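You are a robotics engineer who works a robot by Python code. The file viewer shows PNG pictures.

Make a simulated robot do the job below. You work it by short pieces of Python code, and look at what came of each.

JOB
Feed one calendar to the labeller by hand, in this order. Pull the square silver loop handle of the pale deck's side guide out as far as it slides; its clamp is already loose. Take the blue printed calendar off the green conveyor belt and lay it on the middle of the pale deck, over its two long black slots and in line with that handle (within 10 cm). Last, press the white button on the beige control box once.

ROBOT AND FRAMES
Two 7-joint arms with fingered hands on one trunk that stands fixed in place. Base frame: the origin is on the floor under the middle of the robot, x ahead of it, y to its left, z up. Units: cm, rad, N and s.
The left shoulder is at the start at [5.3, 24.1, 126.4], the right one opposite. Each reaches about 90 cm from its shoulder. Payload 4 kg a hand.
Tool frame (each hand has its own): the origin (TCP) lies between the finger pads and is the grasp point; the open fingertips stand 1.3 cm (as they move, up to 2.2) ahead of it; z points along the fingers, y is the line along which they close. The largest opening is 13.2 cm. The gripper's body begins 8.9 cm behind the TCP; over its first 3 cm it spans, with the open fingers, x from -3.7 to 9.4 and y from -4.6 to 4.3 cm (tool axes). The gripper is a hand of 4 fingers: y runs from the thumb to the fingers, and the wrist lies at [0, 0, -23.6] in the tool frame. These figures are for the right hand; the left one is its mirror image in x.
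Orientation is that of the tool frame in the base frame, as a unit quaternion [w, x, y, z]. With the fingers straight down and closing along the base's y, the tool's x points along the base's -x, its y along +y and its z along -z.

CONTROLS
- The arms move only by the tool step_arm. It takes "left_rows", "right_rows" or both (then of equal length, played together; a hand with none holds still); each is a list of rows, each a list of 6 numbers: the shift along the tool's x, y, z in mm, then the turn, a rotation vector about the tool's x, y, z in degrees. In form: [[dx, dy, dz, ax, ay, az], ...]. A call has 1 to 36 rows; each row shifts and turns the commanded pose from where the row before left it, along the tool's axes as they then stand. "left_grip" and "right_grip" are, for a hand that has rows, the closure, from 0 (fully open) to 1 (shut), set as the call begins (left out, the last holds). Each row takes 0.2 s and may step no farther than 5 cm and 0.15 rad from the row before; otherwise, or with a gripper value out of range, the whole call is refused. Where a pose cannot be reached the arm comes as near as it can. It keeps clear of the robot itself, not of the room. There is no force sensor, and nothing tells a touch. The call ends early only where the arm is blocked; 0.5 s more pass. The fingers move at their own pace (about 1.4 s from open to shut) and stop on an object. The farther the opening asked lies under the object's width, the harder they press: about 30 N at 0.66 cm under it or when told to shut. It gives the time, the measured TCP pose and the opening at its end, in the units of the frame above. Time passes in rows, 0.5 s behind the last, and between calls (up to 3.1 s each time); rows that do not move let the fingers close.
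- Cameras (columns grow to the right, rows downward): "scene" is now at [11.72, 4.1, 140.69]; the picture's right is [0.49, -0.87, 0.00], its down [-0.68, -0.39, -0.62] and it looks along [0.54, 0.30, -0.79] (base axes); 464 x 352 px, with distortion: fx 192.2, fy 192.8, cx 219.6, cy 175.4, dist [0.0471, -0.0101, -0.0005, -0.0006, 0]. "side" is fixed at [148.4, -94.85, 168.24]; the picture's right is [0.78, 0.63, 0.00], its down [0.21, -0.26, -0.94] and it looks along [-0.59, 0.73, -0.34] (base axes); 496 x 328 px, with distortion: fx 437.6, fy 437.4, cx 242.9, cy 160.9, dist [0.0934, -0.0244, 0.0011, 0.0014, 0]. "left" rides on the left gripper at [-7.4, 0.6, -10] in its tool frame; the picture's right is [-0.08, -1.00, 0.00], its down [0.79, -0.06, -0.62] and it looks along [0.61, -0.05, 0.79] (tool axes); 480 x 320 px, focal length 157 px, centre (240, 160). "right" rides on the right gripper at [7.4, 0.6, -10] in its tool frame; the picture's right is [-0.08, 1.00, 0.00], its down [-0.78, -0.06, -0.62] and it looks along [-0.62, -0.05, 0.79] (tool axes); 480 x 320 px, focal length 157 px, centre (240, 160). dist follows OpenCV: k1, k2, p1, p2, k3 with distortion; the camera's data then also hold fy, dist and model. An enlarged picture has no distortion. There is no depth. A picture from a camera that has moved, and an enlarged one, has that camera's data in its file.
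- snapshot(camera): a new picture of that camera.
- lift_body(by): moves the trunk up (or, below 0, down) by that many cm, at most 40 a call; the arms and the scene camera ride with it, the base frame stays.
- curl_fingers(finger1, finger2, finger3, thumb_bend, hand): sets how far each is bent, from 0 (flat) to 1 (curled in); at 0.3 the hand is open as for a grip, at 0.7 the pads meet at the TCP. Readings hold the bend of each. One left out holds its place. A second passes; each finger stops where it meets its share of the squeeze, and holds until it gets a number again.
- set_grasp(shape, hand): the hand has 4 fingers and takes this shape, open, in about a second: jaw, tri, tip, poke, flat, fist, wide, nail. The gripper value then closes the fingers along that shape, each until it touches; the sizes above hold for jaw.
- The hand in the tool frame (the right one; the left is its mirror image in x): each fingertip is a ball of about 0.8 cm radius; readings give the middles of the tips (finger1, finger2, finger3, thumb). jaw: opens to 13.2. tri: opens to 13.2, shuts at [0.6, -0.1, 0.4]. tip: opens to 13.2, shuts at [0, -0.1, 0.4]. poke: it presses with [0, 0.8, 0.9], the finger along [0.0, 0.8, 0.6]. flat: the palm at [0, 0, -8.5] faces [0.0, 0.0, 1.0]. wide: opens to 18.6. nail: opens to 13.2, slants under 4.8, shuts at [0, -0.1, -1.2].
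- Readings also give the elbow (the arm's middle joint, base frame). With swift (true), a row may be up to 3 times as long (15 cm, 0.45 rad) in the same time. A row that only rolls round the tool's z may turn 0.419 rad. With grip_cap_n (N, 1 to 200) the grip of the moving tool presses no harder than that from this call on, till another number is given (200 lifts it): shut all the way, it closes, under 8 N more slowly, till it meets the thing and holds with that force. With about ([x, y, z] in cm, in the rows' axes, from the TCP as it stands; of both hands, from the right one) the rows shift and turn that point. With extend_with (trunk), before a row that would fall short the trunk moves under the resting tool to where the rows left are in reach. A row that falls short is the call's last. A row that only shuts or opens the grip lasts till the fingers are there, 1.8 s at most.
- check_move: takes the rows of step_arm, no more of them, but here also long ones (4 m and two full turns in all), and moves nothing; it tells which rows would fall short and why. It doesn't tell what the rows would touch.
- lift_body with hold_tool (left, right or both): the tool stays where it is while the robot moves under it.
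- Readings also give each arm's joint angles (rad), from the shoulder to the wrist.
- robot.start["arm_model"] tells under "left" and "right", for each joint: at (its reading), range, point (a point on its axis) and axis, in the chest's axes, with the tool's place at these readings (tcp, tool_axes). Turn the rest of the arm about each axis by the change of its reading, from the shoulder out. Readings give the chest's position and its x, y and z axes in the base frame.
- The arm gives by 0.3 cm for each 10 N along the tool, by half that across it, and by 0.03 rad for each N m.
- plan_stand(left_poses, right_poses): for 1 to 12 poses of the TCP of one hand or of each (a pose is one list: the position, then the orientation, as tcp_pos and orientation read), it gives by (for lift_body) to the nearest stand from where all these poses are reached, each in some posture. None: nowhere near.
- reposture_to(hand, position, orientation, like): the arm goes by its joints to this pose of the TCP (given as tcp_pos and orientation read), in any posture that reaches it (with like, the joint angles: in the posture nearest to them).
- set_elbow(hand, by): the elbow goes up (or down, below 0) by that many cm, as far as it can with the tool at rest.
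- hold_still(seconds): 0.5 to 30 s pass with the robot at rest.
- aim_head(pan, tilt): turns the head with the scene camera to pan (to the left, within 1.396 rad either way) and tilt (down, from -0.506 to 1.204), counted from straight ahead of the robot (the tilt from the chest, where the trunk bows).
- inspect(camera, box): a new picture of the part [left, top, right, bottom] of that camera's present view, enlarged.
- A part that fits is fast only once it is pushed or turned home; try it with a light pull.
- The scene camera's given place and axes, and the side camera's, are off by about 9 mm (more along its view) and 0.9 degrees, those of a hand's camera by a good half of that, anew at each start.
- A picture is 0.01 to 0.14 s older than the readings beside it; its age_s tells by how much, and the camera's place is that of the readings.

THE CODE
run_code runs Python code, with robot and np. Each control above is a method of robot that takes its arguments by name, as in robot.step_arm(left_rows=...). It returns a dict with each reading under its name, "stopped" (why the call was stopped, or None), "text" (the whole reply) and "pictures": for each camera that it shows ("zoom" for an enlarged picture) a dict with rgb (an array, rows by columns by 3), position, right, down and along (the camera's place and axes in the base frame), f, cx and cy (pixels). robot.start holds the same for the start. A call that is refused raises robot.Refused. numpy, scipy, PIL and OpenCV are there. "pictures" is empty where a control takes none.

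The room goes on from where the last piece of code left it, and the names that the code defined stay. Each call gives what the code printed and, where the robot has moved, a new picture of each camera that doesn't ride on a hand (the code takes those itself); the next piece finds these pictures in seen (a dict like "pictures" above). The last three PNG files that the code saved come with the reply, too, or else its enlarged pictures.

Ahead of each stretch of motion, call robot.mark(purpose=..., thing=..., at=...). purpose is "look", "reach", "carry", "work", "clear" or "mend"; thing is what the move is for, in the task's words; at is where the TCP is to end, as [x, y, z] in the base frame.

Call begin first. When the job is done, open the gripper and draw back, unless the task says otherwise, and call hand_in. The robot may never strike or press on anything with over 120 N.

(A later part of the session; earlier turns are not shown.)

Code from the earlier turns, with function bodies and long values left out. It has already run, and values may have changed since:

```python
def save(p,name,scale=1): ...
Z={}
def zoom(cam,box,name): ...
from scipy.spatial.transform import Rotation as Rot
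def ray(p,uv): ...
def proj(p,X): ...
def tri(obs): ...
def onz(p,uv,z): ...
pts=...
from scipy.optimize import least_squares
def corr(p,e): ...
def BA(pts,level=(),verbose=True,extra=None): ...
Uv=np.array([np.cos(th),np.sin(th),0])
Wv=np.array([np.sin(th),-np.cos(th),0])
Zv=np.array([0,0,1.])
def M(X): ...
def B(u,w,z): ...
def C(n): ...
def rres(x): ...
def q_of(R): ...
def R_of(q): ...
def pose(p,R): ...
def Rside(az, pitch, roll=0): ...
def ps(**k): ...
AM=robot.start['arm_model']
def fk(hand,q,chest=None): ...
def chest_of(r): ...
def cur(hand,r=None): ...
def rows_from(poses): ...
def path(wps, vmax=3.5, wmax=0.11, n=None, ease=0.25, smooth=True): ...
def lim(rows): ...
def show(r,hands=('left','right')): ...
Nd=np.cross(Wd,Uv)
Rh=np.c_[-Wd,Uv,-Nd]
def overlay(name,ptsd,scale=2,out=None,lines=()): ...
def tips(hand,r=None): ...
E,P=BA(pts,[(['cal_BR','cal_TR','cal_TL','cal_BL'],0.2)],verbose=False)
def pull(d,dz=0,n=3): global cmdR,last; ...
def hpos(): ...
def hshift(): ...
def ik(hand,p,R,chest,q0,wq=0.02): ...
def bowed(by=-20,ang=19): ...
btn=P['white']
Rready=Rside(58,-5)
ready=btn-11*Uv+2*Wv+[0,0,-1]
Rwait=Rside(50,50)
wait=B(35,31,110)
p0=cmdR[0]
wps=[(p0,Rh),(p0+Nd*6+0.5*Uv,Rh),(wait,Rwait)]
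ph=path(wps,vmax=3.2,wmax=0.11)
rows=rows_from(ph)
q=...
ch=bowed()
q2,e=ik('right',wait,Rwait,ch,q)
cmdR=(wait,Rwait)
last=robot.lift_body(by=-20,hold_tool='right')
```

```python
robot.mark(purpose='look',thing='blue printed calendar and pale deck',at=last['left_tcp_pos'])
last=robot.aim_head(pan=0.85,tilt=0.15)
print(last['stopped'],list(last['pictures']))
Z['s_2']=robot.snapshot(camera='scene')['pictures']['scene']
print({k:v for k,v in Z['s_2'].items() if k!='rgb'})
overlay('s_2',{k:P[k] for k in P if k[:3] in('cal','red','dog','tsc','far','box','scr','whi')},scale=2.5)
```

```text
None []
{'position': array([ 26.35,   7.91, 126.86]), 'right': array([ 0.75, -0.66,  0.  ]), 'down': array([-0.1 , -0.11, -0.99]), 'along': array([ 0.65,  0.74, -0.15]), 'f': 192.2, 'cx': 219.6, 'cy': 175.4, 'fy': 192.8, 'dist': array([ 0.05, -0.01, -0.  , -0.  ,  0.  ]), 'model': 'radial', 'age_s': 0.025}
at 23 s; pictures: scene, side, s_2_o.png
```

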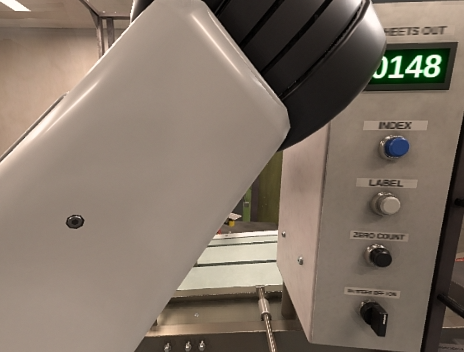

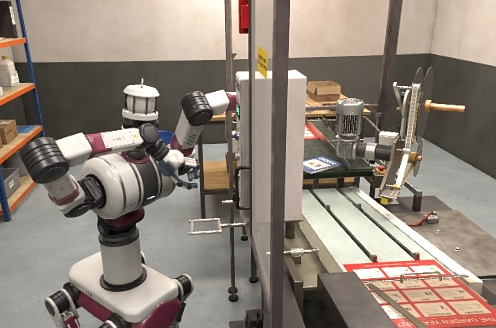

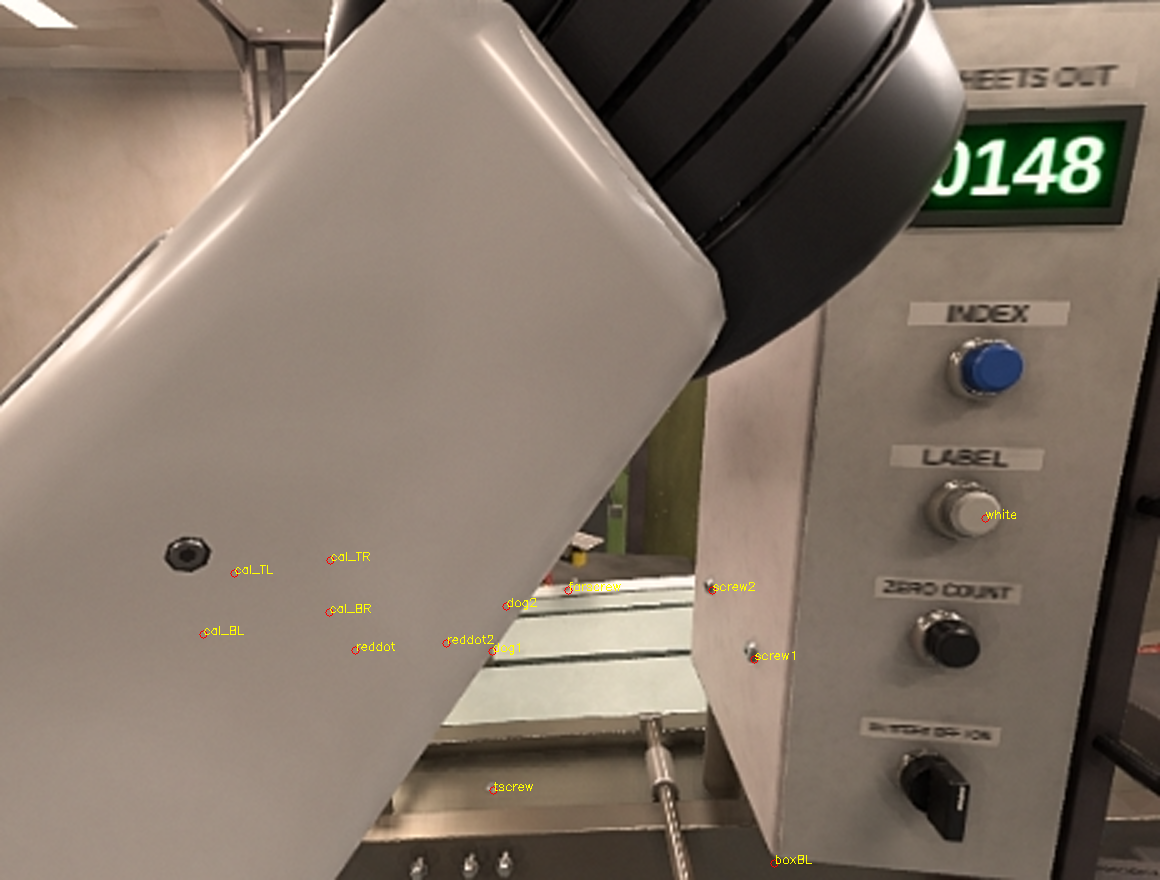

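```python
zoom('scene',[340,120,440,280],'s_btn'); 
zoom('left',[0,0,120,130],'l_1z')
zoom('right',[380,110,480,200],'r_btn')
```

```text
s_btn (354, 464, 3) 436.9 -69.5 123.1
l_1z (320, 480, 3) 385.6 590.8 393.8
r_btn (320, 480, 3) 557.0 -373.3 177.8
at 23 s; pictures: s_btn.png, l_1z.png, r_btn.png
```

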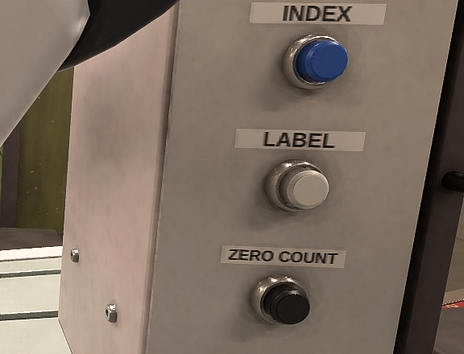

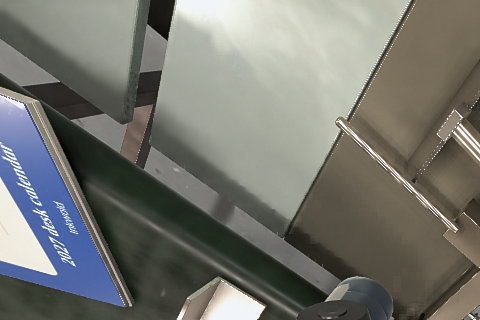

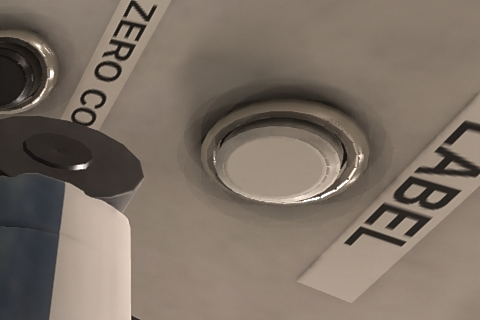

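```python
pts['white']+= [('s_btn',(307,189)),('r_btn',(275,167))]
pts['blue']+=[('s_btn',(326,61))]; pts['black']+=[('s_btn',(293,310))]
pts['screw1']+=[('s_btn',(110,313))]; pts['screw2']+=[('s_btn',(73,255))]
pts['cal_BR']+=[('l_1z',(25,101))]; pts['cal_BL']+=[('l_1z',(126,307))]
pts['tscrew']+=[('l_1',(244,11.5))]
E,P=BA(pts,[(['cal_BR','cal_TR','cal_TL','cal_BL'],0.2)],verbose=False)
print(np.c_[E[:,:3],np.degrees(E[:,3:])])
for k in P:
    if k[:2] in('ca','wh','re','do','bl','sc','bo','fa'): print(k,M(P[k]),[np.round(proj(C(n),P[k])-uv,1).tolist() for n,uv in pts[k]])
def ondeck(n,uv,h=0):
    o,d=ray(C(n),uv); p0=P['reddot2']+h*Nd; return o+d*((p0-o)@Nd)/(d@Nd)
print('slot edges')
for n,uv in [('l_1z',(152,133)),('l_1z',(175,5)),('l_1z',(126,121)),('l_1z',(139,5)),('l_1z',(284,236)),('s_deckR',(330,133)),('s_deckR',(330,141)),('s_deckR',(330,75)),('s_deckR',(330,83)),('d_deck',(100,50)),('d_deck',(109,50)),('d_deck',(167,46)),('d_deck',(175,46)),('d_deck',(250,226)),('d_deck',(269,224)),('d_deck',(357,221)),('d_deck',(376,220))]:
    print(n,uv,M(ondeck(n,uv)))
o,d=ray(C('s_deckR'),(331,157)); o=M(o);d=M(d); print('box back',o+d*(24.8-o[1])/d[1])
for nm,o in {'gear_bot':[('s_full',(95,84)),('d_belt',(200,228))],'motor_top':[('s_full',(70,14)),('d_belt',(203,123))],'whitebox':[('s_full',(108,30)),('d_belt',(291,170))],
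 'peel_tip':[('s_deckR',(190,30)),('d_deck',(312,72))],'peel_tip2':[('s_deckR',(168,9)),('d_deck',(285,50))],'yellow':[('s_deckR',(176,45)),('d_deck',(286,77))],'ring':[('s_full',(112,58)),('d_belt',(252,210))]}.items():
    X,e=tri([(C(n),uv) for n,uv in o]); print(nm,M(X),e)
```

```text
[[ 0.35  0.43  0.43  0.32  0.19 -1.04]
 [-0.11 -0.18  0.1   0.08 -0.52  0.55]
 [-0.08  0.04 -0.83 -0.41  0.3  -0.16]
 [-0.32 -0.04 -0.42 -0.2   0.19  0.4 ]]
cal_BR [ 90.03 -23.39  90.56] [[-0.3, -0.1], [-0.3, 0.5], [-1.2, 0.8], [-0.0, 2.1], [0.2, -0.2]]
cal_TR [108.84 -33.28  90.51] [[-0.0, -0.5], [-1.6, 1.2]]
cal_TL [101.88 -46.51  90.6 ] [[0.0, 0.1], [0.1, 0.1], [2.3, -0.5]]
cal_BL [ 83.06 -36.79  90.61] [[0.1, 1.1], [0.9, -0.2], [-1.2, 0.3]]
reddot [ 99.43 -24.42  78.77] [[0.3, 0.1], [0.1, -0.0], [-0.1, 0.8], [0.8, 0.3]]
white [ 49.13  32.47 119.72] [[-0.1, 0.4], [1.2, 0.5], [0.9, 0.3], [0.1, -0.2]]
blue [ 49.27  32.55 126.68] [[-0.8, 0.1], [-0.1, 0.2], [0.3, -0.1]]
black [ 49.18  32.59 112.62] [[1.5, 1.8], [-2.2, 0.1], [-1.4, -0.7]]
boxBL [50.66 24.9  98.29] [[-0.3, -0.1], [-0.3, 0.1]]
screw1 [ 54.8   24.62 108.4 ] [[0.7, -1.2], [0.5, -0.2], [-0.1, 0.7]]
screw2 [ 64.72  24.57 108.23] [[-0.1, -0.3], [0.6, -0.3], [0.7, 0.3]]
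reddot2 [99.4  -8.82 80.7 ] [[0.4, -0.0], [0.4, -0.4], [0.1, 0.0]]
dog1 [92.19  0.4  84.1 ] [[0.0, 0.1], [0.1, -0.1]]
dog2 [106.17   0.36  84.06] [[0.1, 0.1], [0.2, -0.3]]
farscrew [114.44  11.16  83.64] [[-0.1, -0.3], [-0.3, 0.6]]
slot edges
l_1z (152, 133) [ 90.73 -30.01  78.32]
l_1z (175, 5) [ 90.97 -17.91  79.68]
l_1z (126, 121) [ 92.46 -30.72  78.24]
l_1z (139, 5) [ 92.78 -20.05  79.44]
l_1z (284, 236) [ 79.44 -30.81  78.23]
s_deckR (330, 133) [93.63 31.99 85.27]
s_deckR (330, 141) [91.84 31.48 85.22]
s_deckR (330, 75) [107.96  36.09  85.73]
s_deckR (330, 83) [105.83  35.48  85.67]
d_deck (100, 50) [ 91.38 -30.57  78.26]
d_deck (109, 50) [ 93.18 -30.26  78.29]
d_deck (167, 46) [105.5  -30.93  78.22]
d_deck (175, 46) [107.1  -30.65  78.25]
d_deck (250, 226) [91.81 49.49 87.24]
d_deck (269, 224) [94.51 49.29 87.21]
d_deck (357, 221) [106.35  50.1   87.31]
d_deck (376, 220) [108.96  50.18  87.32]
box back [70.31 24.8  97.94]
gear_bot [108.7  -25.76  95.86] [0.15 0.15]
motor_top [106.4  -21.83 119.9 ] [0.1 0.1]
whitebox [122.57 -14.89 111.21] [0.14 0.14]
peel_tip [114.08  16.07  92.55] [0.69 0.69]
peel_tip2 [110.72  13.27  96.3 ] [0.21 0.21]
yellow [111.09  13.69  91.37] [0.06 0.06]
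ring [115.88 -16.25 102.84] [0.01 0.01]
at 23 s; pictures: none, as the robot has not moved
```

```python
ch=chest_of(last)
def boxdist(X):
    m=M(X); lo=np.array([50.7,24.7,98.]);hi=np.array([70.3,41,147.]); return np.linalg.norm(np.maximum(0,np.maximum(lo-m,m-hi)))
def sim(hand,ph,q,every=2):
    for i,(p,R) in enumerate(ph):
        q,e=ik(hand,p,R,ch,q); J=fk(hand,q,ch)[2]
        seg=[J[3]*(1-s)+J[5]*s for s in np.linspace(0,1,9)]+[J[1]*(1-s)+J[3]*s for s in np.linspace(0,1,9)]
        if i%every==0 or i==len(ph)-1: print(M(p),q,round(e,2),'el',M(J[3]),'wr',M(J[5]),'box %.1f'%min(boxdist(x) for x in seg))
    return q
Rg=Rside(115,10)
G=B(91.0,-26.0,90.2)
preG=G-Rg[:,2]*7
ph1=path([cur('left'),(preG,Rg)],vmax=3.0,wmax=0.1)
q=sim('left',ph1,np.array(last['left_joint angles']))
q=sim('left',path([(preG,Rg),(G,Rg)]),q,5)
Rp=Rside(-2,40); Pl=B(93.4,12.5,86.5)
ph2=path([(G,Rg),(B(89.5,-19,95),Rside(112,10)),(B(84,-9,102),Rside(80,10)),(B(83,0,103),Rside(40,12)),(B(89,8,100),Rside(8,18)),(B(93.4,12.5,94),Rside(-2,25)),(Pl,Rp)],vmax=2.5,wmax=0.1)
q=sim('left',ph2,q,3)
print(len(ph2))
```

```text
[ 64.15  -1.21 109.02] [ 2.96 -0.32 -1.29  1.77  0.59 -1.53  0.29] 0.0 el [ 36.98  13.8  132.39] wr [ 65.82   0.33 132.54] box 15.7
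[ 65.31  -2.07 108.19] [ 2.92 -0.32 -1.3   1.78  0.59 -1.47  0.3 ] 0.0 el [ 37.4   14.49 131.72] wr [ 66.1    0.72 131.64] box 15.0
[ 67.87  -3.99 106.35] [ 2.85 -0.33 -1.32  1.8   0.6  -1.32  0.33] 0.0 el [ 38.45  16.05 130.  ] wr [ 66.8    1.59 129.29] box 13.3
[ 71.29  -6.54 103.9 ] [ 2.73 -0.34 -1.34  1.83  0.62 -1.12  0.39] 0.0 el [ 40.17  18.09 127.12] wr [ 67.97   2.68 125.4 ] box 11.1
[ 74.7   -9.09 101.44] [ 2.58 -0.34 -1.36  1.84  0.65 -0.93  0.48] 0.0 el [ 42.33  19.93 123.36] wr [ 69.5    3.57 120.71] box 8.4
[ 78.12 -11.64  98.99] [ 2.41 -0.31 -1.4   1.82  0.68 -0.77  0.6 ] 0.0 el [ 44.86  21.32 118.38] wr [ 71.47   4.11 115.31] box 6.1
[ 81.53 -14.19  96.54] [ 2.2  -0.27 -1.45  1.75  0.69 -0.66  0.77] 0.0 el [ 47.55  21.82 111.86] wr [ 73.92   4.18 109.32] box 4.3
[ 84.94 -16.74  94.09] [ 1.96 -0.19 -1.55  1.63  0.68 -0.63  0.99] 0.0 el [ 49.99  20.65 103.94] wr [ 76.91   3.68 102.87] box 4.1
[ 87.51 -18.65  92.25] [ 1.77 -0.11 -1.64  1.49  0.66 -0.67  1.2 ] 0.0 el [51.56 18.12 97.8 ] wr [79.5   2.88 97.82] box 6.6
[ 88.66 -19.51  91.42] [ 1.69 -0.06 -1.68  1.41  0.64 -0.71  1.3 ] 0.0 el [52.23 16.45 95.26] wr [80.78  2.38 95.51] box 8.7
[ 88.66 -19.51  91.42] [ 1.69 -0.06 -1.68  1.41  0.64 -0.71  1.3 ] 0.0 el [52.23 16.45 95.26] wr [80.78  2.38 95.51] box 8.7
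[ 91.  -26.   90.2] [ 1.67  0.1  -1.65  1.31  0.67 -0.63  1.3 ] 0.0 el [55.61 11.91 94.78] wr [83.11 -4.1  94.29] box 13.2
[ 91.  -26.   90.2] [ 1.67  0.1  -1.65  1.31  0.67 -0.63  1.3 ] 0.0 el [55.61 11.91 94.78] wr [83.11 -4.1  94.29] box 13.2
[ 90.75 -24.33  91.32] [ 1.69  0.06 -1.65  1.35  0.66 -0.63  1.28] 0.0 el [54.95 13.25 95.47] wr [82.6  -2.53 95.41] box 11.7
[ 90.01 -20.64  93.83] [ 1.74 -0.03 -1.68  1.42  0.65 -0.64  1.23] 0.0 el [53.27 16.05 97.02] wr [81.26  0.92 97.93] box 8.7
[ 87.92 -15.56  97.56] [ 1.88 -0.24 -1.6   1.7   0.67 -0.37  1.05] 0.0 el [ 48.64  21.44 101.51] wr [ 75.25   3.97 101.65] box 3.9
[ 84.78 -10.34 101.24] [ 2.29 -0.4  -1.26  2.03  0.82  0.14  0.58] 0.0 el [ 43.14  23.91 113.92] wr [ 66.98   4.65 105.33] box 5.6
[ 82.67  -6.04 103.11] [ 2.66 -0.37 -0.97  2.24  0.42  0.54  0.65] 0.0 el [ 40.44  20.16 124.37] wr [ 61.32   3.11 107.45] box 10.1
[ 82.3   -2.37 103.31] [ 2.83 -0.25 -0.89  2.33  0.07  0.83  0.68] 0.0 el [ 41.13  15.66 129.07] wr [ 59.27   0.17 108.  ] box 13.2
[ 83.67   1.31 102.79] [ 2.89 -0.1  -0.89  2.28 -0.28  1.02  0.69] 0.0 el [ 43.94  11.09 131.05] wr [ 61.04  -2.89 108.12] box 15.2
[ 86.67   5.41 101.56] [ 2.89  0.06 -0.9   2.09 -0.63  1.08  0.73] 0.0 el [ 47.67   7.22 130.78] wr [ 66.47  -4.93 108.15] box 17.7
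[90.88  9.96 98.26] [ 2.77  0.18 -0.86  1.8  -0.89  1.08  0.85] 0.0 el [ 52.19   5.88 127.32] wr [ 74.02  -4.37 106.54] box 18.8
[93.59 12.69 93.15] [ 2.62  0.24 -0.82  1.57 -1.03  1.04  0.98] 0.0 el [ 55.35   6.28 122.95] wr [ 79.16  -2.68 103.82] box 18.4
[93.63 12.73 88.63] [ 2.54  0.22 -0.82  1.49 -1.15  0.97  1.11] 0.0 el [ 56.     7.71 120.7 ] wr [ 80.53  -1.22 102.49] box 17.0
[93.4 12.5 86.5] [ 2.5   0.22 -0.83  1.47 -1.21  0.94  1.17] 0.0 el [ 56.28   8.29 119.61] wr [ 81.    -0.7  101.68] box 16.4
37
at 23 s; pictures: none, as the robot has not moved
```

```python
def ik_sw(hand,p,R,psi,q0,chs=None):
    chs=chs or ch
    rg=np.array(AM[hand]['range']); q0=np.clip(q0,rg[:,0]+1e-3,rg[:,1]-1e-3)
    def f(q):
        pp,RR,J=fk(hand,q,chs)
        a=J[5]-J[1]; a/=np.linalg.norm(a); up=Zv-a*a[2]; up/=np.linalg.norm(up); lf=np.cross(up,a)
        e=J[3]-J[1]; ang=np.arctan2(e@lf,e@up)
        d=(ang-np.radians(psi)+np.pi)%(2*np.pi)-np.pi
        return np.r_[pp-p,30*Rot.from_matrix(R.T@RR).as_rotvec(),5*d,0.002*(q-q0)]
    s=least_squares(f,q0,bounds=(rg[:,0],rg[:,1]))
    return s.x,np.linalg.norm(s.fun[:7])
q0=np.array(last['left_joint angles'])
sol={}
q=np.array([1.69,-0.06,-1.68,1.41,0.64,-0.71,1.3])
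for psi in range(-80,181,20):
    q,e=ik_sw('left',preG,Rg,psi,q); J=fk('left',q,ch)[2]; sol[psi]=q
    print(psi,q,round(e,2),M(J[3]))
```

```text
-80 [ 1.97 -0.04 -1.32  1.41 -0.06 -0.62  1.77] 0.0 [ 53.71  17.1  103.51]
-60 [ 2.17  0.04 -1.05  1.41 -0.61 -0.7   2.13] 0.0 [ 55.21  15.04 109.63]
-40 [ 2.34  0.17 -0.79  1.41 -1.03 -0.87  2.36] 0.0 [ 56.82  10.98 114.63]
-20 [ 2.48  0.34 -0.55  1.42 -1.35 -1.09  2.46] 0.0 [ 58.34   5.41 117.88]
0 [ 2.58  0.54 -0.32  1.42 -1.61 -1.32  2.49] 0.0 [ 59.58  -1.01 119.02]
20 [ 2.64  0.76 -0.09  1.42 -1.87 -1.55  2.45] 0.0 [ 60.4   -7.49 117.88]
40 [ 2.62  0.97  0.2   1.42 -2.14 -1.76  2.35] 0.0 [ 60.7  -13.26 114.63]
60 [ 2.43  1.17  0.64  1.42 -2.44 -1.94  2.19] 0.0 [ 60.44 -17.62 109.63]
80 [ 2.15  1.26  1.07  1.41 -2.65 -2.01  2.06] 0.8 [ 60.01 -19.36 106.07]
100 [ 1.89  1.29  1.43  1.39 -2.78 -2.01  1.96] 2.27 [ 59.66 -20.04 103.68]
120 [ 1.71  1.29  1.66  1.37 -2.86 -2.01  1.9 ] 3.65 [ 59.44 -20.26 102.25]
140 [ 1.7   1.29  1.69  1.37 -2.86 -2.01  1.89] 5.21 [ 59.43 -20.27 102.17]
160 [ 1.69  1.29  1.71  1.37 -2.86 -2.01  1.88] 6.85 [ 59.41 -20.29 102.09]
180 [ 1.68  1.29  1.73  1.37 -2.86 -2.01  1.88] 8.52 [ 59.4  -20.31 102.02]
at 23 s; pictures: none, as the robot has not moved
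```

```python
for psi in (0,20):
    print('== psi',psi)
    q1=sol[psi]
    for s in np.linspace(0,1,9):
        q=q0+(q1-q0)*s; p,R,J=fk('left',q,ch)
        line=cur('left')[0]+(preG-cur('left')[0])*s
        print('tcp',M(p),'z',M(R[:,2]),'el',M(J[3]),'wr',M(J[5]),'dev %.1f'%np.linalg.norm(p-line))
    q=sim('left',path([(preG,Rg),(G,Rg)]),q1,5)
    q=sim('left',ph2,q,3)
```

```text
== psi 0
tcp [ 64.31  -1.2  109.  ] z [-0.07 -0.07 -1.  ] el [ 37.1   13.79 132.36] wr [ 65.95   0.36 132.52] dev 0.2
tcp [ 63.66  -5.87 105.73] z [-0.28 -0.29 -0.92] el [ 40.89  12.62 131.67] wr [ 70.18   0.91 127.4 ] dev 4.4
tcp [ 64.1  -10.29 103.81] z [-0.4  -0.49 -0.77] el [ 44.49  11.25 130.59] wr [ 73.53   1.4  122.06] dev 7.7
tcp [ 66.   -14.16 102.5 ] z [-0.43 -0.68 -0.6 ] el [ 47.84   9.68 129.18] wr [ 76.06   1.83 116.71] dev 9.5
tcp [ 69.3  -17.21 101.14] z [-0.36 -0.82 -0.44] el [ 50.91   7.92 127.49] wr [ 77.86   2.21 111.55] dev 9.9
tcp [ 73.68 -19.27  99.32] z [-0.23 -0.92 -0.32] el [ 53.64   5.95 125.57] wr [ 79.08   2.5  106.76] dev 8.9
tcp [ 78.65 -20.28  96.93] z [-0.05 -0.97 -0.23] el [ 56.01   3.81 123.48] wr [ 79.87   2.66 102.44] dev 6.7
tcp [ 83.76 -20.3   94.17] z [ 0.14 -0.97 -0.19] el [ 58.     1.48 121.28] wr [80.39  2.65 98.68] dev 3.6
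tcp [ 88.66 -19.51  91.42] z [ 0.33 -0.93 -0.17] el [ 59.58  -1.01 119.02] wr [80.78  2.38 95.51] dev 0.0
[ 88.66 -19.51  91.42] [ 2.58  0.54 -0.32  1.42 -1.61 -1.32  2.49] 0.0 el [ 59.58  -1.01 119.02] wr [80.78  2.38 95.51] box 23.7
[ 91.  -26.   90.2] [ 2.55  0.65 -0.38  1.31 -1.68 -1.22  2.46] 0.0 el [ 60.74  -4.34 116.93] wr [83.11 -4.1  94.29] box 28.9
[ 91.  -26.   90.2] [ 2.55  0.65 -0.38  1.31 -1.68 -1.22  2.46] 0.0 el [ 60.74  -4.34 116.93] wr [83.11 -4.1  94.29] box 28.9
[ 90.75 -24.33  91.32] [ 2.58  0.62 -0.38  1.35 -1.67 -1.24  2.45] 0.0 el [ 60.27  -3.6  118.07] wr [82.59 -2.53 95.41] box 27.8
[ 90.01 -20.64  93.83] [ 2.65  0.55 -0.37  1.42 -1.66 -1.28  2.45] 0.0 el [ 59.04  -2.02 120.53] wr [81.26  0.92 97.92] box 25.0
[ 87.92 -15.56  97.56] [ 2.82  0.43 -0.39  1.7  -1.79 -1.24  2.54] 0.0 el [ 55.43  -0.76 126.11] wr [ 75.24   3.97 101.65] box 21.3
[ 84.78 -10.34 101.24] [ 2.97  0.19 -0.5   2.03 -2.   -1.03  2.75] 0.0 el [ 48.91   3.41 131.51] wr [ 66.97   4.64 105.33] box 20.1
[ 82.67  -6.04 103.11] [ 2.97 -0.04 -0.59  2.18 -2.26 -0.82  3.  ] 2.07 el [ 43.83   9.09 132.35] wr [ 62.64   4.93 107.02] box 16.8
[ 82.3   -2.37 103.31] [ 2.97  0.13 -0.47  2.21 -2.55 -1.07  3.  ] 6.27 el [ 47.57   5.15 131.84] wr [ 61.71   4.84 103.33] box 19.6
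[ 83.67   1.31 102.79] [ 2.97  0.26 -0.43  2.2  -2.86 -1.16  3.  ] 8.17 el [ 50.21   1.73 130.98] wr [ 61.91   3.83 101.45] box 20.9
[ 86.67   5.41 101.56] [ 2.97  0.17 -0.39  2.07 -2.86 -0.87  3.  ] 11.84 el [ 48.39   4.26 131.59] wr [ 64.63   7.93 104.47] box 16.8
[90.88  9.96 98.26] [ 2.93  1.62  0.71  1.8  -2.15 -0.51  0.6 ] 0.0 el [ 53.92 -28.97 104.48] wr [ 74.02  -4.37 106.54] box 29.3
[93.59 12.69 93.15] [ 2.78  1.4   0.63  1.57 -1.64 -0.3   0.21] 0.0 el [ 56.91 -24.83 109.07] wr [ 79.16  -2.68 103.82] box 28.8
[93.63 12.73 88.63] [ 2.69  1.32  0.62  1.49 -1.47 -0.36  0.11] 0.0 el [ 58.15 -22.48 110.25] wr [ 80.53  -1.22 102.5 ] box 27.9
[93.4 12.5 86.5] [ 2.65  1.28  0.62  1.47 -1.42 -0.4   0.08] 0.0 el [ 58.62 -21.55 110.47] wr [ 81.01  -0.7  101.69] box 27.6
== psi 20
tcp [ 64.31  -1.2  109.  ] z [-0.07 -0.07 -1.  ] el [ 37.1   13.79 132.36] wr [ 65.95   0.36 132.52] dev 0.2
tcp [ 62.81  -6.01 105.2 ] z [-0.33 -0.28 -0.9 ] el [ 41.47  11.96 131.84] wr [ 70.7    0.58 126.47] dev 5.3
tcp [ 62.71 -10.57 103.11] z [-0.49 -0.49 -0.73] el [ 45.55   9.85 130.81] wr [ 74.22   0.91 120.26] dev 9.1
tcp [ 64.52 -14.53 101.65] z [-0.51 -0.67 -0.53] el [ 49.26   7.48 129.33] wr [ 76.63   1.36 114.28] dev 11.0
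tcp [ 68.08 -17.57 100.  ] z [-0.43 -0.82 -0.37] el [ 52.53   4.87 127.48] wr [ 78.16   1.89 108.84] dev 11.0
tcp [ 72.85 -19.48  97.81] z [-0.26 -0.93 -0.27] el [ 55.32   2.05 125.33] wr [ 79.09   2.41 104.15] dev 9.5
tcp [ 78.21 -20.24  95.26] z [-0.06 -0.97 -0.22] el [ 57.58  -0.98 122.96] wr [ 79.68   2.79 100.36] dev 6.9
tcp [ 83.61 -20.08  92.91] z [ 0.14 -0.97 -0.19] el [ 59.28  -4.17 120.45] wr [80.18  2.85 97.49] dev 3.5
tcp [ 88.66 -19.51  91.42] z [ 0.33 -0.93 -0.17] el [ 60.4   -7.49 117.88] wr [80.78  2.38 95.51] dev 0.0
[ 88.66 -19.51  91.42] [ 2.64  0.76 -0.09  1.42 -1.87 -1.55  2.45] 0.0 el [ 60.4   -7.49 117.88] wr [80.78  2.38 95.51] box 24.8
[ 91.  -26.   90.2] [ 2.62  0.85 -0.15  1.31 -1.94 -1.44  2.4 ] 0.0 el [ 60.77 -10.44 116.07] wr [83.11 -4.1  94.29] box 31.2
[ 91.  -26.   90.2] [ 2.62  0.85 -0.15  1.31 -1.94 -1.44  2.4 ] 0.0 el [ 60.77 -10.44 116.07] wr [83.11 -4.1  94.29] box 31.2
[ 90.75 -24.33  91.32] [ 2.65  0.82 -0.15  1.35 -1.93 -1.46  2.4 ] 0.0 el [ 60.49  -9.89 117.1 ] wr [82.59 -2.53 95.41] box 29.7
[ 90.01 -20.64  93.83] [ 2.72  0.77 -0.14  1.42 -1.91 -1.51  2.39] 0.0 el [ 59.74  -8.67 119.33] wr [81.26  0.92 97.92] box 26.2
[ 87.92 -15.56  97.56] [ 2.91  0.69 -0.18  1.7  -2.01 -1.51  2.45] 0.0 el [ 57.01  -8.9  124.35] wr [ 75.24   3.97 101.65] box 21.3
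[ 84.78 -10.34 101.24] [ 2.97  0.19 -0.5   2.03 -2.   -1.03  2.75] 0.0 el [ 48.91   3.41 131.51] wr [ 66.97   4.64 105.33] box 20.1
[ 82.67  -6.04 103.11] [ 2.97 -0.04 -0.59  2.18 -2.26 -0.82  3.  ] 2.07 el [ 43.83   9.09 132.35] wr [ 62.64   4.93 107.02] box 16.8
[ 82.3   -2.37 103.31] [ 2.97  0.13 -0.47  2.21 -2.55 -1.07  3.  ] 6.27 el [ 47.57   5.15 131.84] wr [ 61.71   4.84 103.33] box 19.6
[ 83.67   1.31 102.79] [ 2.97  0.26 -0.43  2.2  -2.86 -1.16  3.  ] 8.17 el [ 50.21   1.73 130.98] wr [ 61.91   3.83 101.45] box 20.9
[ 86.67   5.41 101.56] [ 2.97  0.17 -0.39  2.07 -2.86 -0.87  3.  ] 11.84 el [ 48.39   4.26 131.59] wr [ 64.63   7.93 104.47] box 16.8
[90.88  9.96 98.26] [ 2.93  1.62  0.71  1.8  -2.15 -0.51  0.6 ] 0.0 el [ 53.92 -28.97 104.48] wr [ 74.02  -4.37 106.54] box 29.3
[93.59 12.69 93.15] [ 2.78  1.4   0.63  1.57 -1.64 -0.3   0.21] 0.0 el [ 56.91 -24.83 109.07] wr [ 79.16  -2.68 103.82] box 28.8
[93.63 12.73 88.63] [ 2.69  1.32  0.62  1.49 -1.47 -0.36  0.11] 0.0 el [ 58.15 -22.48 110.25] wr [ 80.53  -1.22 102.5 ] box 27.9
[93.4 12.5 86.5] [ 2.65  1.28  0.62  1.47 -1.42 -0.4   0.08] 0.0 el [ 58.62 -21.55 110.47] wr [ 81.01  -0.7  101.69] box 27.6
at 23 s; pictures: none, as the robot has not moved
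```

```python
def flip(q): q=q.copy(); q[4]+=np.pi; q[5]*=-1; q[6]-=np.pi; return q
for psi in (0,20):
    print('== psi',psi)
    q1=flip(sol[psi]); print(q1)
    for s in np.linspace(0,1,11):
        q=q0+(q1-q0)*s; p,R,J=fk('left',q,ch)
        line=cur('left')[0]+(preG-cur('left')[0])*s
        print('tcp',M(p),'z',M(R[:,2]),'y',M(R[:,1]),'el',M(J[3]),'wr',M(J[5]),'dev %.1f'%np.linalg.norm(p-line))
    q=sim('left',path([(preG,Rg),(G,Rg)]),q1,5)
    q=sim('left',ph2,q,3)
```

```text
== psi 0
[ 2.58  0.54 -0.32  1.42  1.53  1.32 -0.65]
tcp [ 64.31  -1.2  109.  ] z [-0.07 -0.07 -1.  ] y [ 0.7  -0.71 -0.  ] el [ 37.1   13.79 132.36] wr [ 65.95   0.36 132.52] dev 0.2
tcp [ 72.3   -1.01 105.07] z [ 0.12 -0.08 -0.99] y [ 0.79 -0.6   0.14] el [ 40.14  12.87 131.84] wr [ 69.41   0.81 128.45] dev 6.4
tcp [ 79.67  -0.43 101.82] z [ 0.31 -0.07 -0.95] y [ 0.8  -0.51  0.3 ] el [ 43.08  11.82 131.06] wr [ 72.29   1.21 124.21] dev 12.1
tcp [86.17  0.01 99.34] z [ 0.49 -0.07 -0.87] y [ 0.76 -0.46  0.46] el [ 45.86  10.65 130.07] wr [ 74.64   1.59 119.9 ] dev 16.7
tcp [91.54 -0.23 97.58] z [ 0.64 -0.09 -0.77] y [ 0.67 -0.44  0.61] el [ 48.48   9.35 128.87] wr [ 76.47   1.92 115.65] dev 19.9
tcp [95.56 -1.56 96.35] z [ 0.75 -0.16 -0.64] y [ 0.53 -0.43  0.73] el [ 50.91   7.92 127.49] wr [ 77.86   2.22 111.55] dev 21.4
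tcp [97.97 -4.12 95.4 ] z [ 0.81 -0.28 -0.52] y [ 0.38 -0.42  0.82] el [ 53.12   6.36 125.97] wr [ 78.88   2.46 107.68] dev 21.0
tcp [98.52 -7.74 94.48] z [ 0.8  -0.44 -0.41] y [ 0.24 -0.4   0.89] el [ 55.1    4.69 124.34] wr [ 79.6    2.63 104.11] dev 18.5
tcp [ 97.09 -11.96  93.44] z [ 0.72 -0.62 -0.31] y [ 0.12 -0.34  0.93] el [ 56.85   2.9  122.61] wr [ 80.1    2.7  100.87] dev 14.0
tcp [ 93.69 -16.12  92.34] z [ 0.56 -0.79 -0.24] y [ 0.05 -0.25  0.97] el [ 58.35   1.   120.83] wr [80.47  2.63 98.  ] dev 7.7
tcp [ 88.67 -19.5   91.41] z [ 0.33 -0.93 -0.17] y [ 0.06 -0.16  0.98] el [ 59.58  -1.01 119.02] wr [80.78  2.4  95.51] dev 0.0
[ 88.66 -19.51  91.42] [ 2.58  0.54 -0.33  1.42  1.53  1.32 -0.65] 0.0 el [ 59.58  -1.02 119.02] wr [80.78  2.38 95.52] box 23.7
[ 91.  -26.   90.2] [ 2.55  0.65 -0.38  1.31  1.46  1.22 -0.69] 0.0 el [ 60.74  -4.34 116.94] wr [83.11 -4.1  94.3 ] box 29.0
[ 91.  -26.   90.2] [ 2.55  0.65 -0.38  1.31  1.46  1.22 -0.69] 0.0 el [ 60.74  -4.34 116.94] wr [83.11 -4.1  94.3 ] box 29.0
[ 90.75 -24.33  91.32] [ 2.58  0.62 -0.38  1.35  1.47  1.24 -0.69] 0.0 el [ 60.27  -3.61 118.08] wr [82.6  -2.53 95.42] box 27.8
[ 90.01 -20.64  93.83] [ 2.65  0.55 -0.37  1.42  1.48  1.28 -0.69] 0.0 el [ 59.04  -2.03 120.53] wr [81.26  0.92 97.93] box 25.0
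[ 87.92 -15.56  97.56] [ 2.82  0.43 -0.39  1.7   1.35  1.24 -0.6 ] 0.0 el [ 55.43  -0.77 126.11] wr [ 75.25   3.96 101.66] box 21.3
[ 84.78 -10.34 101.24] [ 2.97  0.19 -0.5   2.03  1.14  1.03 -0.39] 0.0 el [ 48.9    3.41 131.51] wr [ 66.97   4.64 105.34] box 20.1
[ 82.67  -6.04 103.11] [ 2.97 -0.09 -0.66  2.24  0.72  0.79  0.05] 0.0 el [ 42.81   9.96 132.42] wr [ 61.32   3.11 107.45] box 16.6
[ 82.3   -2.37 103.31] [ 2.97 -0.13 -0.77  2.33  0.18  0.86  0.42] 0.0 el [ 41.87  10.64 132.5 ] wr [ 59.27   0.17 108.  ] box 16.6
[ 83.67   1.31 102.79] [ 2.97 -0.04 -0.83  2.28 -0.25  0.99  0.56] 0.0 el [ 44.09   8.29 132.64] wr [ 61.04  -2.89 108.12] box 17.7
[ 86.67   5.41 101.56] [ 2.96  0.11 -0.85  2.09 -0.64  1.02  0.64] 0.0 el [ 47.67   4.62 131.99] wr [ 66.47  -4.93 108.15] box 20.3
[90.88  9.96 98.26] [ 2.84  0.24 -0.79  1.8  -0.92  1.01  0.79] 0.0 el [ 52.26   3.37 128.45] wr [ 74.02  -4.37 106.54] box 21.3
[93.59 12.69 93.15] [ 2.68  0.3  -0.75  1.57 -1.09  0.97  0.93] 0.0 el [ 55.53   4.13 124.03] wr [ 79.16  -2.68 103.82] box 20.6
[93.63 12.73 88.63] [ 2.59  0.28 -0.75  1.49 -1.21  0.9   1.08] 0.0 el [ 56.24   5.81 121.83] wr [ 80.53  -1.22 102.49] box 18.9
[93.4 12.5 86.5] [ 2.55  0.27 -0.76  1.47 -1.26  0.87  1.14] 0.0 el [ 56.55   6.5  120.74] wr [ 81.    -0.7  101.68] box 18.2
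== psi 20
[ 2.64  0.76 -0.09  1.42  1.27  1.55 -0.69]
tcp [ 64.31  -1.2  109.  ] z [-0.07 -0.07 -1.  ] y [ 0.7  -0.71 -0.  ] el [ 37.1   13.79 132.36] wr [ 65.95   0.36 132.52] dev 0.2
tcp [ 72.5   -1.49 104.31] z [ 0.11 -0.09 -0.99] y [ 0.8  -0.59  0.14] el [ 40.61  12.35 131.99] wr [ 69.86   0.53 127.71] dev 6.8
tcp [ 79.98  -1.04 100.25] z [ 0.3  -0.08 -0.95] y [ 0.82 -0.48  0.3 ] el [ 43.95  10.73 131.28] wr [ 72.96   0.77 122.74] dev 12.7
tcp [86.51 -0.42 97.07] z [ 0.47 -0.06 -0.88] y [ 0.79 -0.42  0.46] el [ 47.08   8.93 130.27] wr [ 75.31   1.08 117.82] dev 17.6
tcp [91.89 -0.29 94.87] z [ 0.63 -0.07 -0.77] y [ 0.7  -0.39  0.6 ] el [ 49.95   6.98 128.99] wr [ 77.     1.47 113.14] dev 21.0
tcp [95.91 -1.19 93.54] z [ 0.75 -0.13 -0.65] y [ 0.56 -0.38  0.73] el [ 52.53   4.87 127.48] wr [ 78.16   1.9  108.84] dev 22.6
tcp [98.32 -3.43 92.79] z [ 0.82 -0.24 -0.52] y [ 0.41 -0.39  0.83] el [ 54.8    2.63 125.78] wr [ 78.94   2.32 105.02] dev 22.1
tcp [98.87 -6.94 92.32] z [ 0.82 -0.41 -0.4 ] y [ 0.25 -0.37  0.89] el [ 56.74   0.25 123.93] wr [ 79.46   2.68 101.77] dev 19.4
tcp [ 97.38 -11.28  91.91] z [ 0.74 -0.6  -0.3 ] y [ 0.12 -0.32  0.94] el [ 58.33  -2.23 121.97] wr [79.88  2.88 99.11] dev 14.7
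tcp [ 93.87 -15.73  91.54] z [ 0.57 -0.78 -0.23] y [ 0.05 -0.25  0.97] el [ 59.55  -4.82 119.94] wr [80.29  2.82 97.03] dev 8.1
tcp [ 88.66 -19.5   91.41] z [ 0.33 -0.93 -0.17] y [ 0.06 -0.16  0.98] el [ 60.4   -7.49 117.88] wr [80.77  2.4  95.51] dev 0.0
[ 88.66 -19.51  91.42] [ 2.64  0.76 -0.09  1.42  1.27  1.55 -0.7 ] 0.0 el [ 60.4   -7.5  117.89] wr [80.78  2.38 95.52] box 24.8
[ 91.  -26.   90.2] [ 2.62  0.85 -0.15  1.31  1.2   1.44 -0.74] 0.0 el [ 60.77 -10.44 116.07] wr [83.11 -4.1  94.3 ] box 31.2
[ 91.  -26.   90.2] [ 2.62  0.85 -0.15  1.31  1.2   1.44 -0.74] 0.0 el [ 60.77 -10.44 116.07] wr [83.11 -4.1  94.3 ] box 31.2
[ 90.75 -24.33  91.32] [ 2.65  0.82 -0.15  1.35  1.21  1.46 -0.74] 0.0 el [ 60.49  -9.9  117.1 ] wr [82.6  -2.53 95.42] box 29.7
[ 90.01 -20.64  93.83] [ 2.72  0.77 -0.14  1.42  1.23  1.51 -0.75] 0.0 el [ 59.74  -8.68 119.33] wr [81.26  0.92 97.93] box 26.2
[ 87.92 -15.56  97.56] [ 2.91  0.69 -0.18  1.7   1.13  1.51 -0.69] 0.0 el [ 57.01  -8.9  124.35] wr [ 75.25   3.96 101.66] box 21.3
[ 84.78 -10.34 101.24] [ 2.97  0.19 -0.5   2.03  1.14  1.03 -0.39] 0.0 el [ 48.9    3.41 131.51] wr [ 66.97   4.64 105.34] box 20.1
[ 82.67  -6.04 103.11] [ 2.97 -0.09 -0.66  2.24  0.72  0.79  0.05] 0.0 el [ 42.81   9.96 132.42] wr [ 61.32   3.11 107.45] box 16.6
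[ 82.3   -2.37 103.31] [ 2.97 -0.13 -0.77  2.33  0.18  0.86  0.42] 0.0 el [ 41.87  10.64 132.5 ] wr [ 59.27   0.17 108.  ] box 16.6
[ 83.67   1.31 102.79] [ 2.97 -0.04 -0.83  2.28 -0.25  0.99  0.56] 0.0 el [ 44.09   8.29 132.64] wr [ 61.04  -2.89 108.12] box 17.7
[ 86.67   5.41 101.56] [ 2.96  0.11 -0.85  2.09 -0.64  1.02  0.64] 0.0 el [ 47.67   4.62 131.99] wr [ 66.47  -4.93 108.15] box 20.3
[90.88  9.96 98.26] [ 2.84  0.24 -0.79  1.8  -0.92  1.01  0.79] 0.0 el [ 52.26   3.37 128.45] wr [ 74.02  -4.37 106.54] box 21.3
[93.59 12.69 93.15] [ 2.68  0.3  -0.75  1.57 -1.09  0.97  0.93] 0.0 el [ 55.53   4.13 124.03] wr [ 79.16  -2.68 103.82] box 20.6
[93.63 12.73 88.63] [ 2.59  0.28 -0.75  1.49 -1.21  0.9   1.08] 0.0 el [ 56.24   5.81 121.83] wr [ 80.53  -1.22 102.49] box 18.9
[93.4 12.5 86.5] [ 2.55  0.27 -0.76  1.47 -1.26  0.87  1.14] 0.0 el [ 56.55   6.5  120.74] wr [ 81.    -0.7  101.68] box 18.2
at 23 s; pictures: none, as the robot has not moved
```

```python
for (pm,Rm,psi) in [(B(85,-13,99),Rside(95,18),12),(B(86,-15,97),Rside(102,15),10),(B(86,-10,100),Rside(85,22),12)]:
    q1,e=ik_sw('left',pm,Rm,psi,flip(sol[20])); print('==',M(pm),q1,e)
    for s in np.linspace(0,1,6):
        q=q0+(q1-q0)*s; p,R,J=fk('left',q,ch)
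        line=cur('left')[0]+(pm-cur('left')[0])*s
        print('tcp',M(p),'z',M(R[:,2]),'el',M(J[3]),'wr',M(J[5]),'dev %.1f'%np.linalg.norm(p-line))
    q=sim('left',path([(pm,Rm),(preG,Rg),(G,Rg)],vmax=2.5),q1,3)
```

```text
== [ 85. -13.  99.] [ 2.97  0.32 -0.44  1.88  1.38  1.06 -0.61] 1.2382507447339706
tcp [ 64.31  -1.2  109.  ] z [-0.07 -0.07 -1.  ] el [ 37.1   13.79 132.36] wr [ 65.95   0.36 132.52] dev 0.2
tcp [ 75.81  -1.49 103.31] z [ 0.27 -0.05 -0.96] el [ 40.51  11.37 132.69] wr [ 69.34  -0.35 126.01] dev 8.6
tcp [ 84.78  -1.92 100.33] z [ 0.57 -0.07 -0.82] el [ 43.66   8.74 132.64] wr [ 71.32  -0.22 119.67] dev 13.7
tcp [89.84 -4.29 99.2 ] z [ 0.75 -0.21 -0.62] el [ 46.54   5.94 132.23] wr [ 72.08   0.73 113.96] dev 14.3
tcp [90.01 -8.52 98.74] z [ 0.77 -0.46 -0.44] el [ 49.11   3.02 131.48] wr [ 71.87   2.4  109.23] dev 9.7
tcp [ 85.25 -12.84  98.66] z [ 0.6  -0.74 -0.3 ] el [ 51.36   0.   130.43] wr [ 70.96   4.59 105.77] dev 0.5
[ 85. -13.  99.] [ 2.97  0.28 -0.48  1.89  1.4   1.   -0.6 ] 0.0 el [ 50.59   1.09 130.84] wr [ 70.61   4.27 106.3 ] box 20.4
[ 86.78 -15.78  94.69] [ 2.75  0.35 -0.46  1.69  1.51  1.11 -0.59] 0.0 el [ 55.31   2.44 125.17] wr [ 75.31   4.06 100.46] box 21.0
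[ 89.29 -21.08  90.84] [ 2.53  0.48 -0.44  1.39  1.63  1.19 -0.66] 0.0 el [ 59.56   1.08 118.1 ] wr [81.4   0.81 94.94] box 23.6
[ 91.  -26.   90.2] [ 2.5   0.57 -0.48  1.31  1.58  1.12 -0.68] 0.0 el [ 60.58  -1.62 116.65] wr [83.11 -4.1  94.3 ] box 26.3
== [ 86. -15.  97.] [ 2.93  0.51 -0.32  1.77  1.33  1.3  -0.63] 4.058925981729011e-07
tcp [ 64.31  -1.2  109.  ] z [-0.07 -0.07 -1.  ] el [ 37.1   13.79 132.36] wr [ 65.95   0.36 132.52] dev 0.2
tcp [ 77.23  -1.91 102.44] z [ 0.29 -0.06 -0.96] el [ 41.62  10.72 132.57] wr [ 70.4   -0.59 125.02] dev 9.9
tcp [87.15 -2.5  98.9 ] z [ 0.6  -0.08 -0.8 ] el [ 45.73   7.3  132.13] wr [ 73.01  -0.59 117.74] dev 15.8
tcp [92.47 -5.29 97.59] z [ 0.78 -0.24 -0.58] el [ 49.34   3.62 131.07] wr [ 74.11   0.36 111.34] dev 16.3
tcp [ 92.05 -10.24  97.05] z [ 0.76 -0.52 -0.39] el [ 52.4   -0.25 129.48] wr [ 74.15   2.07 106.35] dev 10.9
tcp [ 86. -15.  97.] z [ 0.52 -0.81 -0.26] el [ 54.86  -4.23 127.41] wr [ 73.63   4.19 103.11] dev 0.0
[ 86. -15.  97.] [ 2.93  0.51 -0.32  1.77  1.33  1.3  -0.63] 0.0 el [ 54.86  -4.23 127.41] wr [ 73.63   4.19 103.11] box 20.8
[ 87.76 -17.72  92.91] [ 2.71  0.56 -0.28  1.55  1.41  1.35 -0.63] 0.0 el [ 58.47  -2.87 121.84] wr [78.26  3.38 97.71] box 22.8
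[ 90.09 -23.27  90.37] [ 2.58  0.66 -0.3   1.35  1.42  1.32 -0.68] 0.0 el [ 60.53  -4.57 117.56] wr [82.2  -1.37 94.47] box 27.5
[ 91.  -26.   90.2] [ 2.57  0.7  -0.32  1.31  1.39  1.28 -0.69] 0.0 el [ 60.79  -5.97 116.92] wr [83.11 -4.1  94.3 ] box 29.8
== [ 86. -10. 100.] [ 2.97  0.16 -0.55  1.92  1.35  0.76 -0.59] 2.142297743553526
tcp [ 64.31  -1.2  109.  ] z [-0.07 -0.07 -1.  ] el [ 37.1   13.79 132.36] wr [ 65.95   0.36 132.52] dev 0.2
tcp [ 74.33  -1.07 103.99] z [ 0.24 -0.05 -0.97] el [ 39.66  12.04 132.62] wr [ 68.58   0.05 126.88] dev 6.9
tcp [ 82.43  -1.07 101.22] z [ 0.52 -0.06 -0.85] el [ 42.08  10.18 132.68] wr [ 70.17   0.34 121.37] dev 11.0
tcp [ 87.59  -2.58 100.09] z [ 0.71 -0.16 -0.68] el [ 44.34   8.21 132.53] wr [ 70.79   1.23 116.27] dev 11.6
tcp [89.   -5.84 99.67] z [ 0.78 -0.36 -0.51] el [ 46.42   6.16 132.21] wr [ 70.59   2.67 111.79] dev 8.0
tcp [86.37 -9.83 99.52] z [ 0.7  -0.61 -0.37] el [ 48.33   4.05 131.72] wr [ 69.71   4.54 108.14] dev 0.6
[ 86. -10. 100.] [ 2.97  0.11 -0.6   1.94  1.36  0.7  -0.58] 0.0 el [ 47.41   5.11 131.98] wr [ 69.26   4.14 108.85] box 19.7
[ 86.72 -12.9   96.56] [ 2.8   0.17 -0.59  1.82  1.5   0.82 -0.57] 0.0 el [ 51.42   6.64 127.73] wr [ 72.37   4.4  103.87] box 18.1
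[ 88.15 -17.94  92.19] [ 2.55  0.3  -0.56  1.52  1.73  1.03 -0.64] 0.0 el [ 57.07   5.98 120.17] wr [78.71  3.19 96.98] box 18.7
[ 90.22 -23.9   90.41] [ 2.45  0.44 -0.58  1.35  1.74  1.03 -0.68] 0.0 el [ 59.76   2.73 116.45] wr [82.34 -2.01 94.51] box 22.0
[ 91.  -26.   90.2] [ 2.44  0.48 -0.6   1.31  1.73  1.01 -0.69] 0.0 el [ 60.3    1.46 115.79] wr [83.11 -4.1  94.3 ] box 23.2
at 23 s; pictures: none, as the robot has not moved
```

```python
pm,Rm=B(86,-15,97),Rside(102,15)
q1,e=ik_sw('left',pm,Rm,8,flip(sol[20])); print(q1,e)
robot.mark(purpose='reach',thing='blue printed calendar',at=[float(a) for a in G])
last=robot.reposture_to(hand='left',position=[float(a) for a in pm],orientation=[float(a) for a in q_of(Rm)],like=[float(a) for a in q1])
show(last); cmdL=(pm,Rm); ch=chest_of(last)
Z['l_2']=robot.snapshot(camera='left')['pictures']['left']
overlay('l_2',{**{k:P[k] for k in P if k[:3] in('cal','red','dog','tsc')},**tips('left'),'G':G})
```

```text
[ 2.92  0.48 -0.34  1.77  1.35  1.27 -0.63] 4.499326064940191e-07
t 26.9 stopped None
left tcp [50.5, 71.46, 97.14] M [ 86.19 -15.12  97.14] q [-0.065, -0.082, 0.79, 0.604] open 13.2 
  joints [2.92, 0.466, -0.36, 1.768, 1.363, 1.248, -0.63] elbow [36.86, 40.34, 127.45] 
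  tips [[-2.27, 7.34, 0.46], [0.0, 7.48, 0.45], [2.29, 7.47, 0.49], [0.03, -7.63, 0.33]] [0.3, 0.3, 0.3, 0.3]
right tcp [46.58, 2.53, 109.86] M [ 34.83  31.03 109.86] q [0.118, 0.319, 0.884, 0.321] open 0.0 
  joints [2.88, 0.593, 1.515, 2.239, -1.262, -0.99, 0.89] elbow [35.3, -40.81, 128.51] 
  tips [[2.31, 1.08, -3.35], [0.04, 1.1, -3.21], [-2.29, 1.04, -3.28], [-0.07, 0.07, 0.34]] [0.81, 0.8, 0.81, 0.34]
chest [14.03, -0.03, 106.47] [[0.9058, 0.0, -0.4237], [0.0, 1.0, 0.0], [0.4237, 0.0, 0.9058]] [-7.5, 27.6]
at 27 s; pictures: scene, side, l_2_o.png
```

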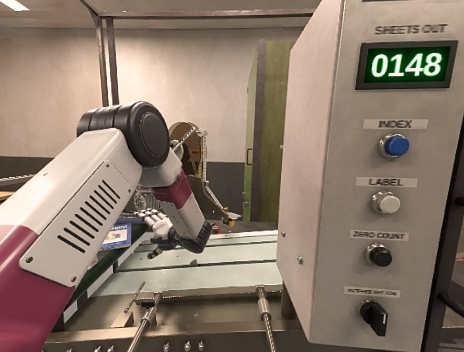

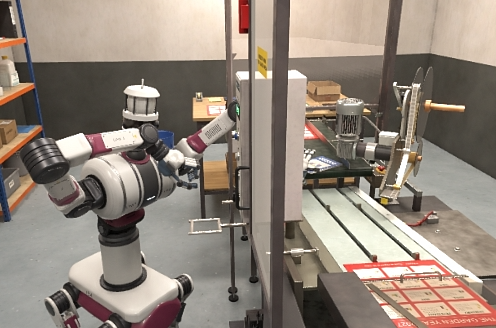

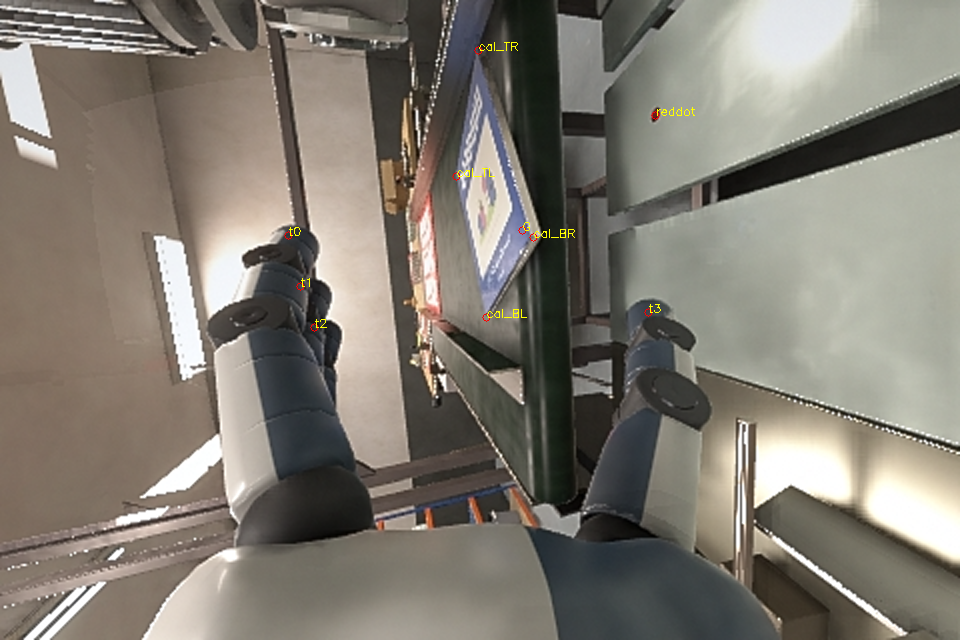

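```python
zoom('left',[190,15,340,175],'l_2z'); save(Z['l_2z'],'l_2z.png',2)
zoom('side',[285,140,365,195],'d_2z'); save(Z['d_2z'],'d_2z.png',2)
zoom('scene',[90,200,170,260],'s_2z'); save(Z['s_2z'],'s_2z.png',2)
```

```text
l_2z (320, 480, 3) 313.3 190.0 290.0
d_2z (324, 496, 3) 2585.5 -233.8 123.2
s_2z (354, 464, 3) 1143.6 755.8 -142.8
at 27 s; pictures: l_2z.png, d_2z.png, s_2z.png
```

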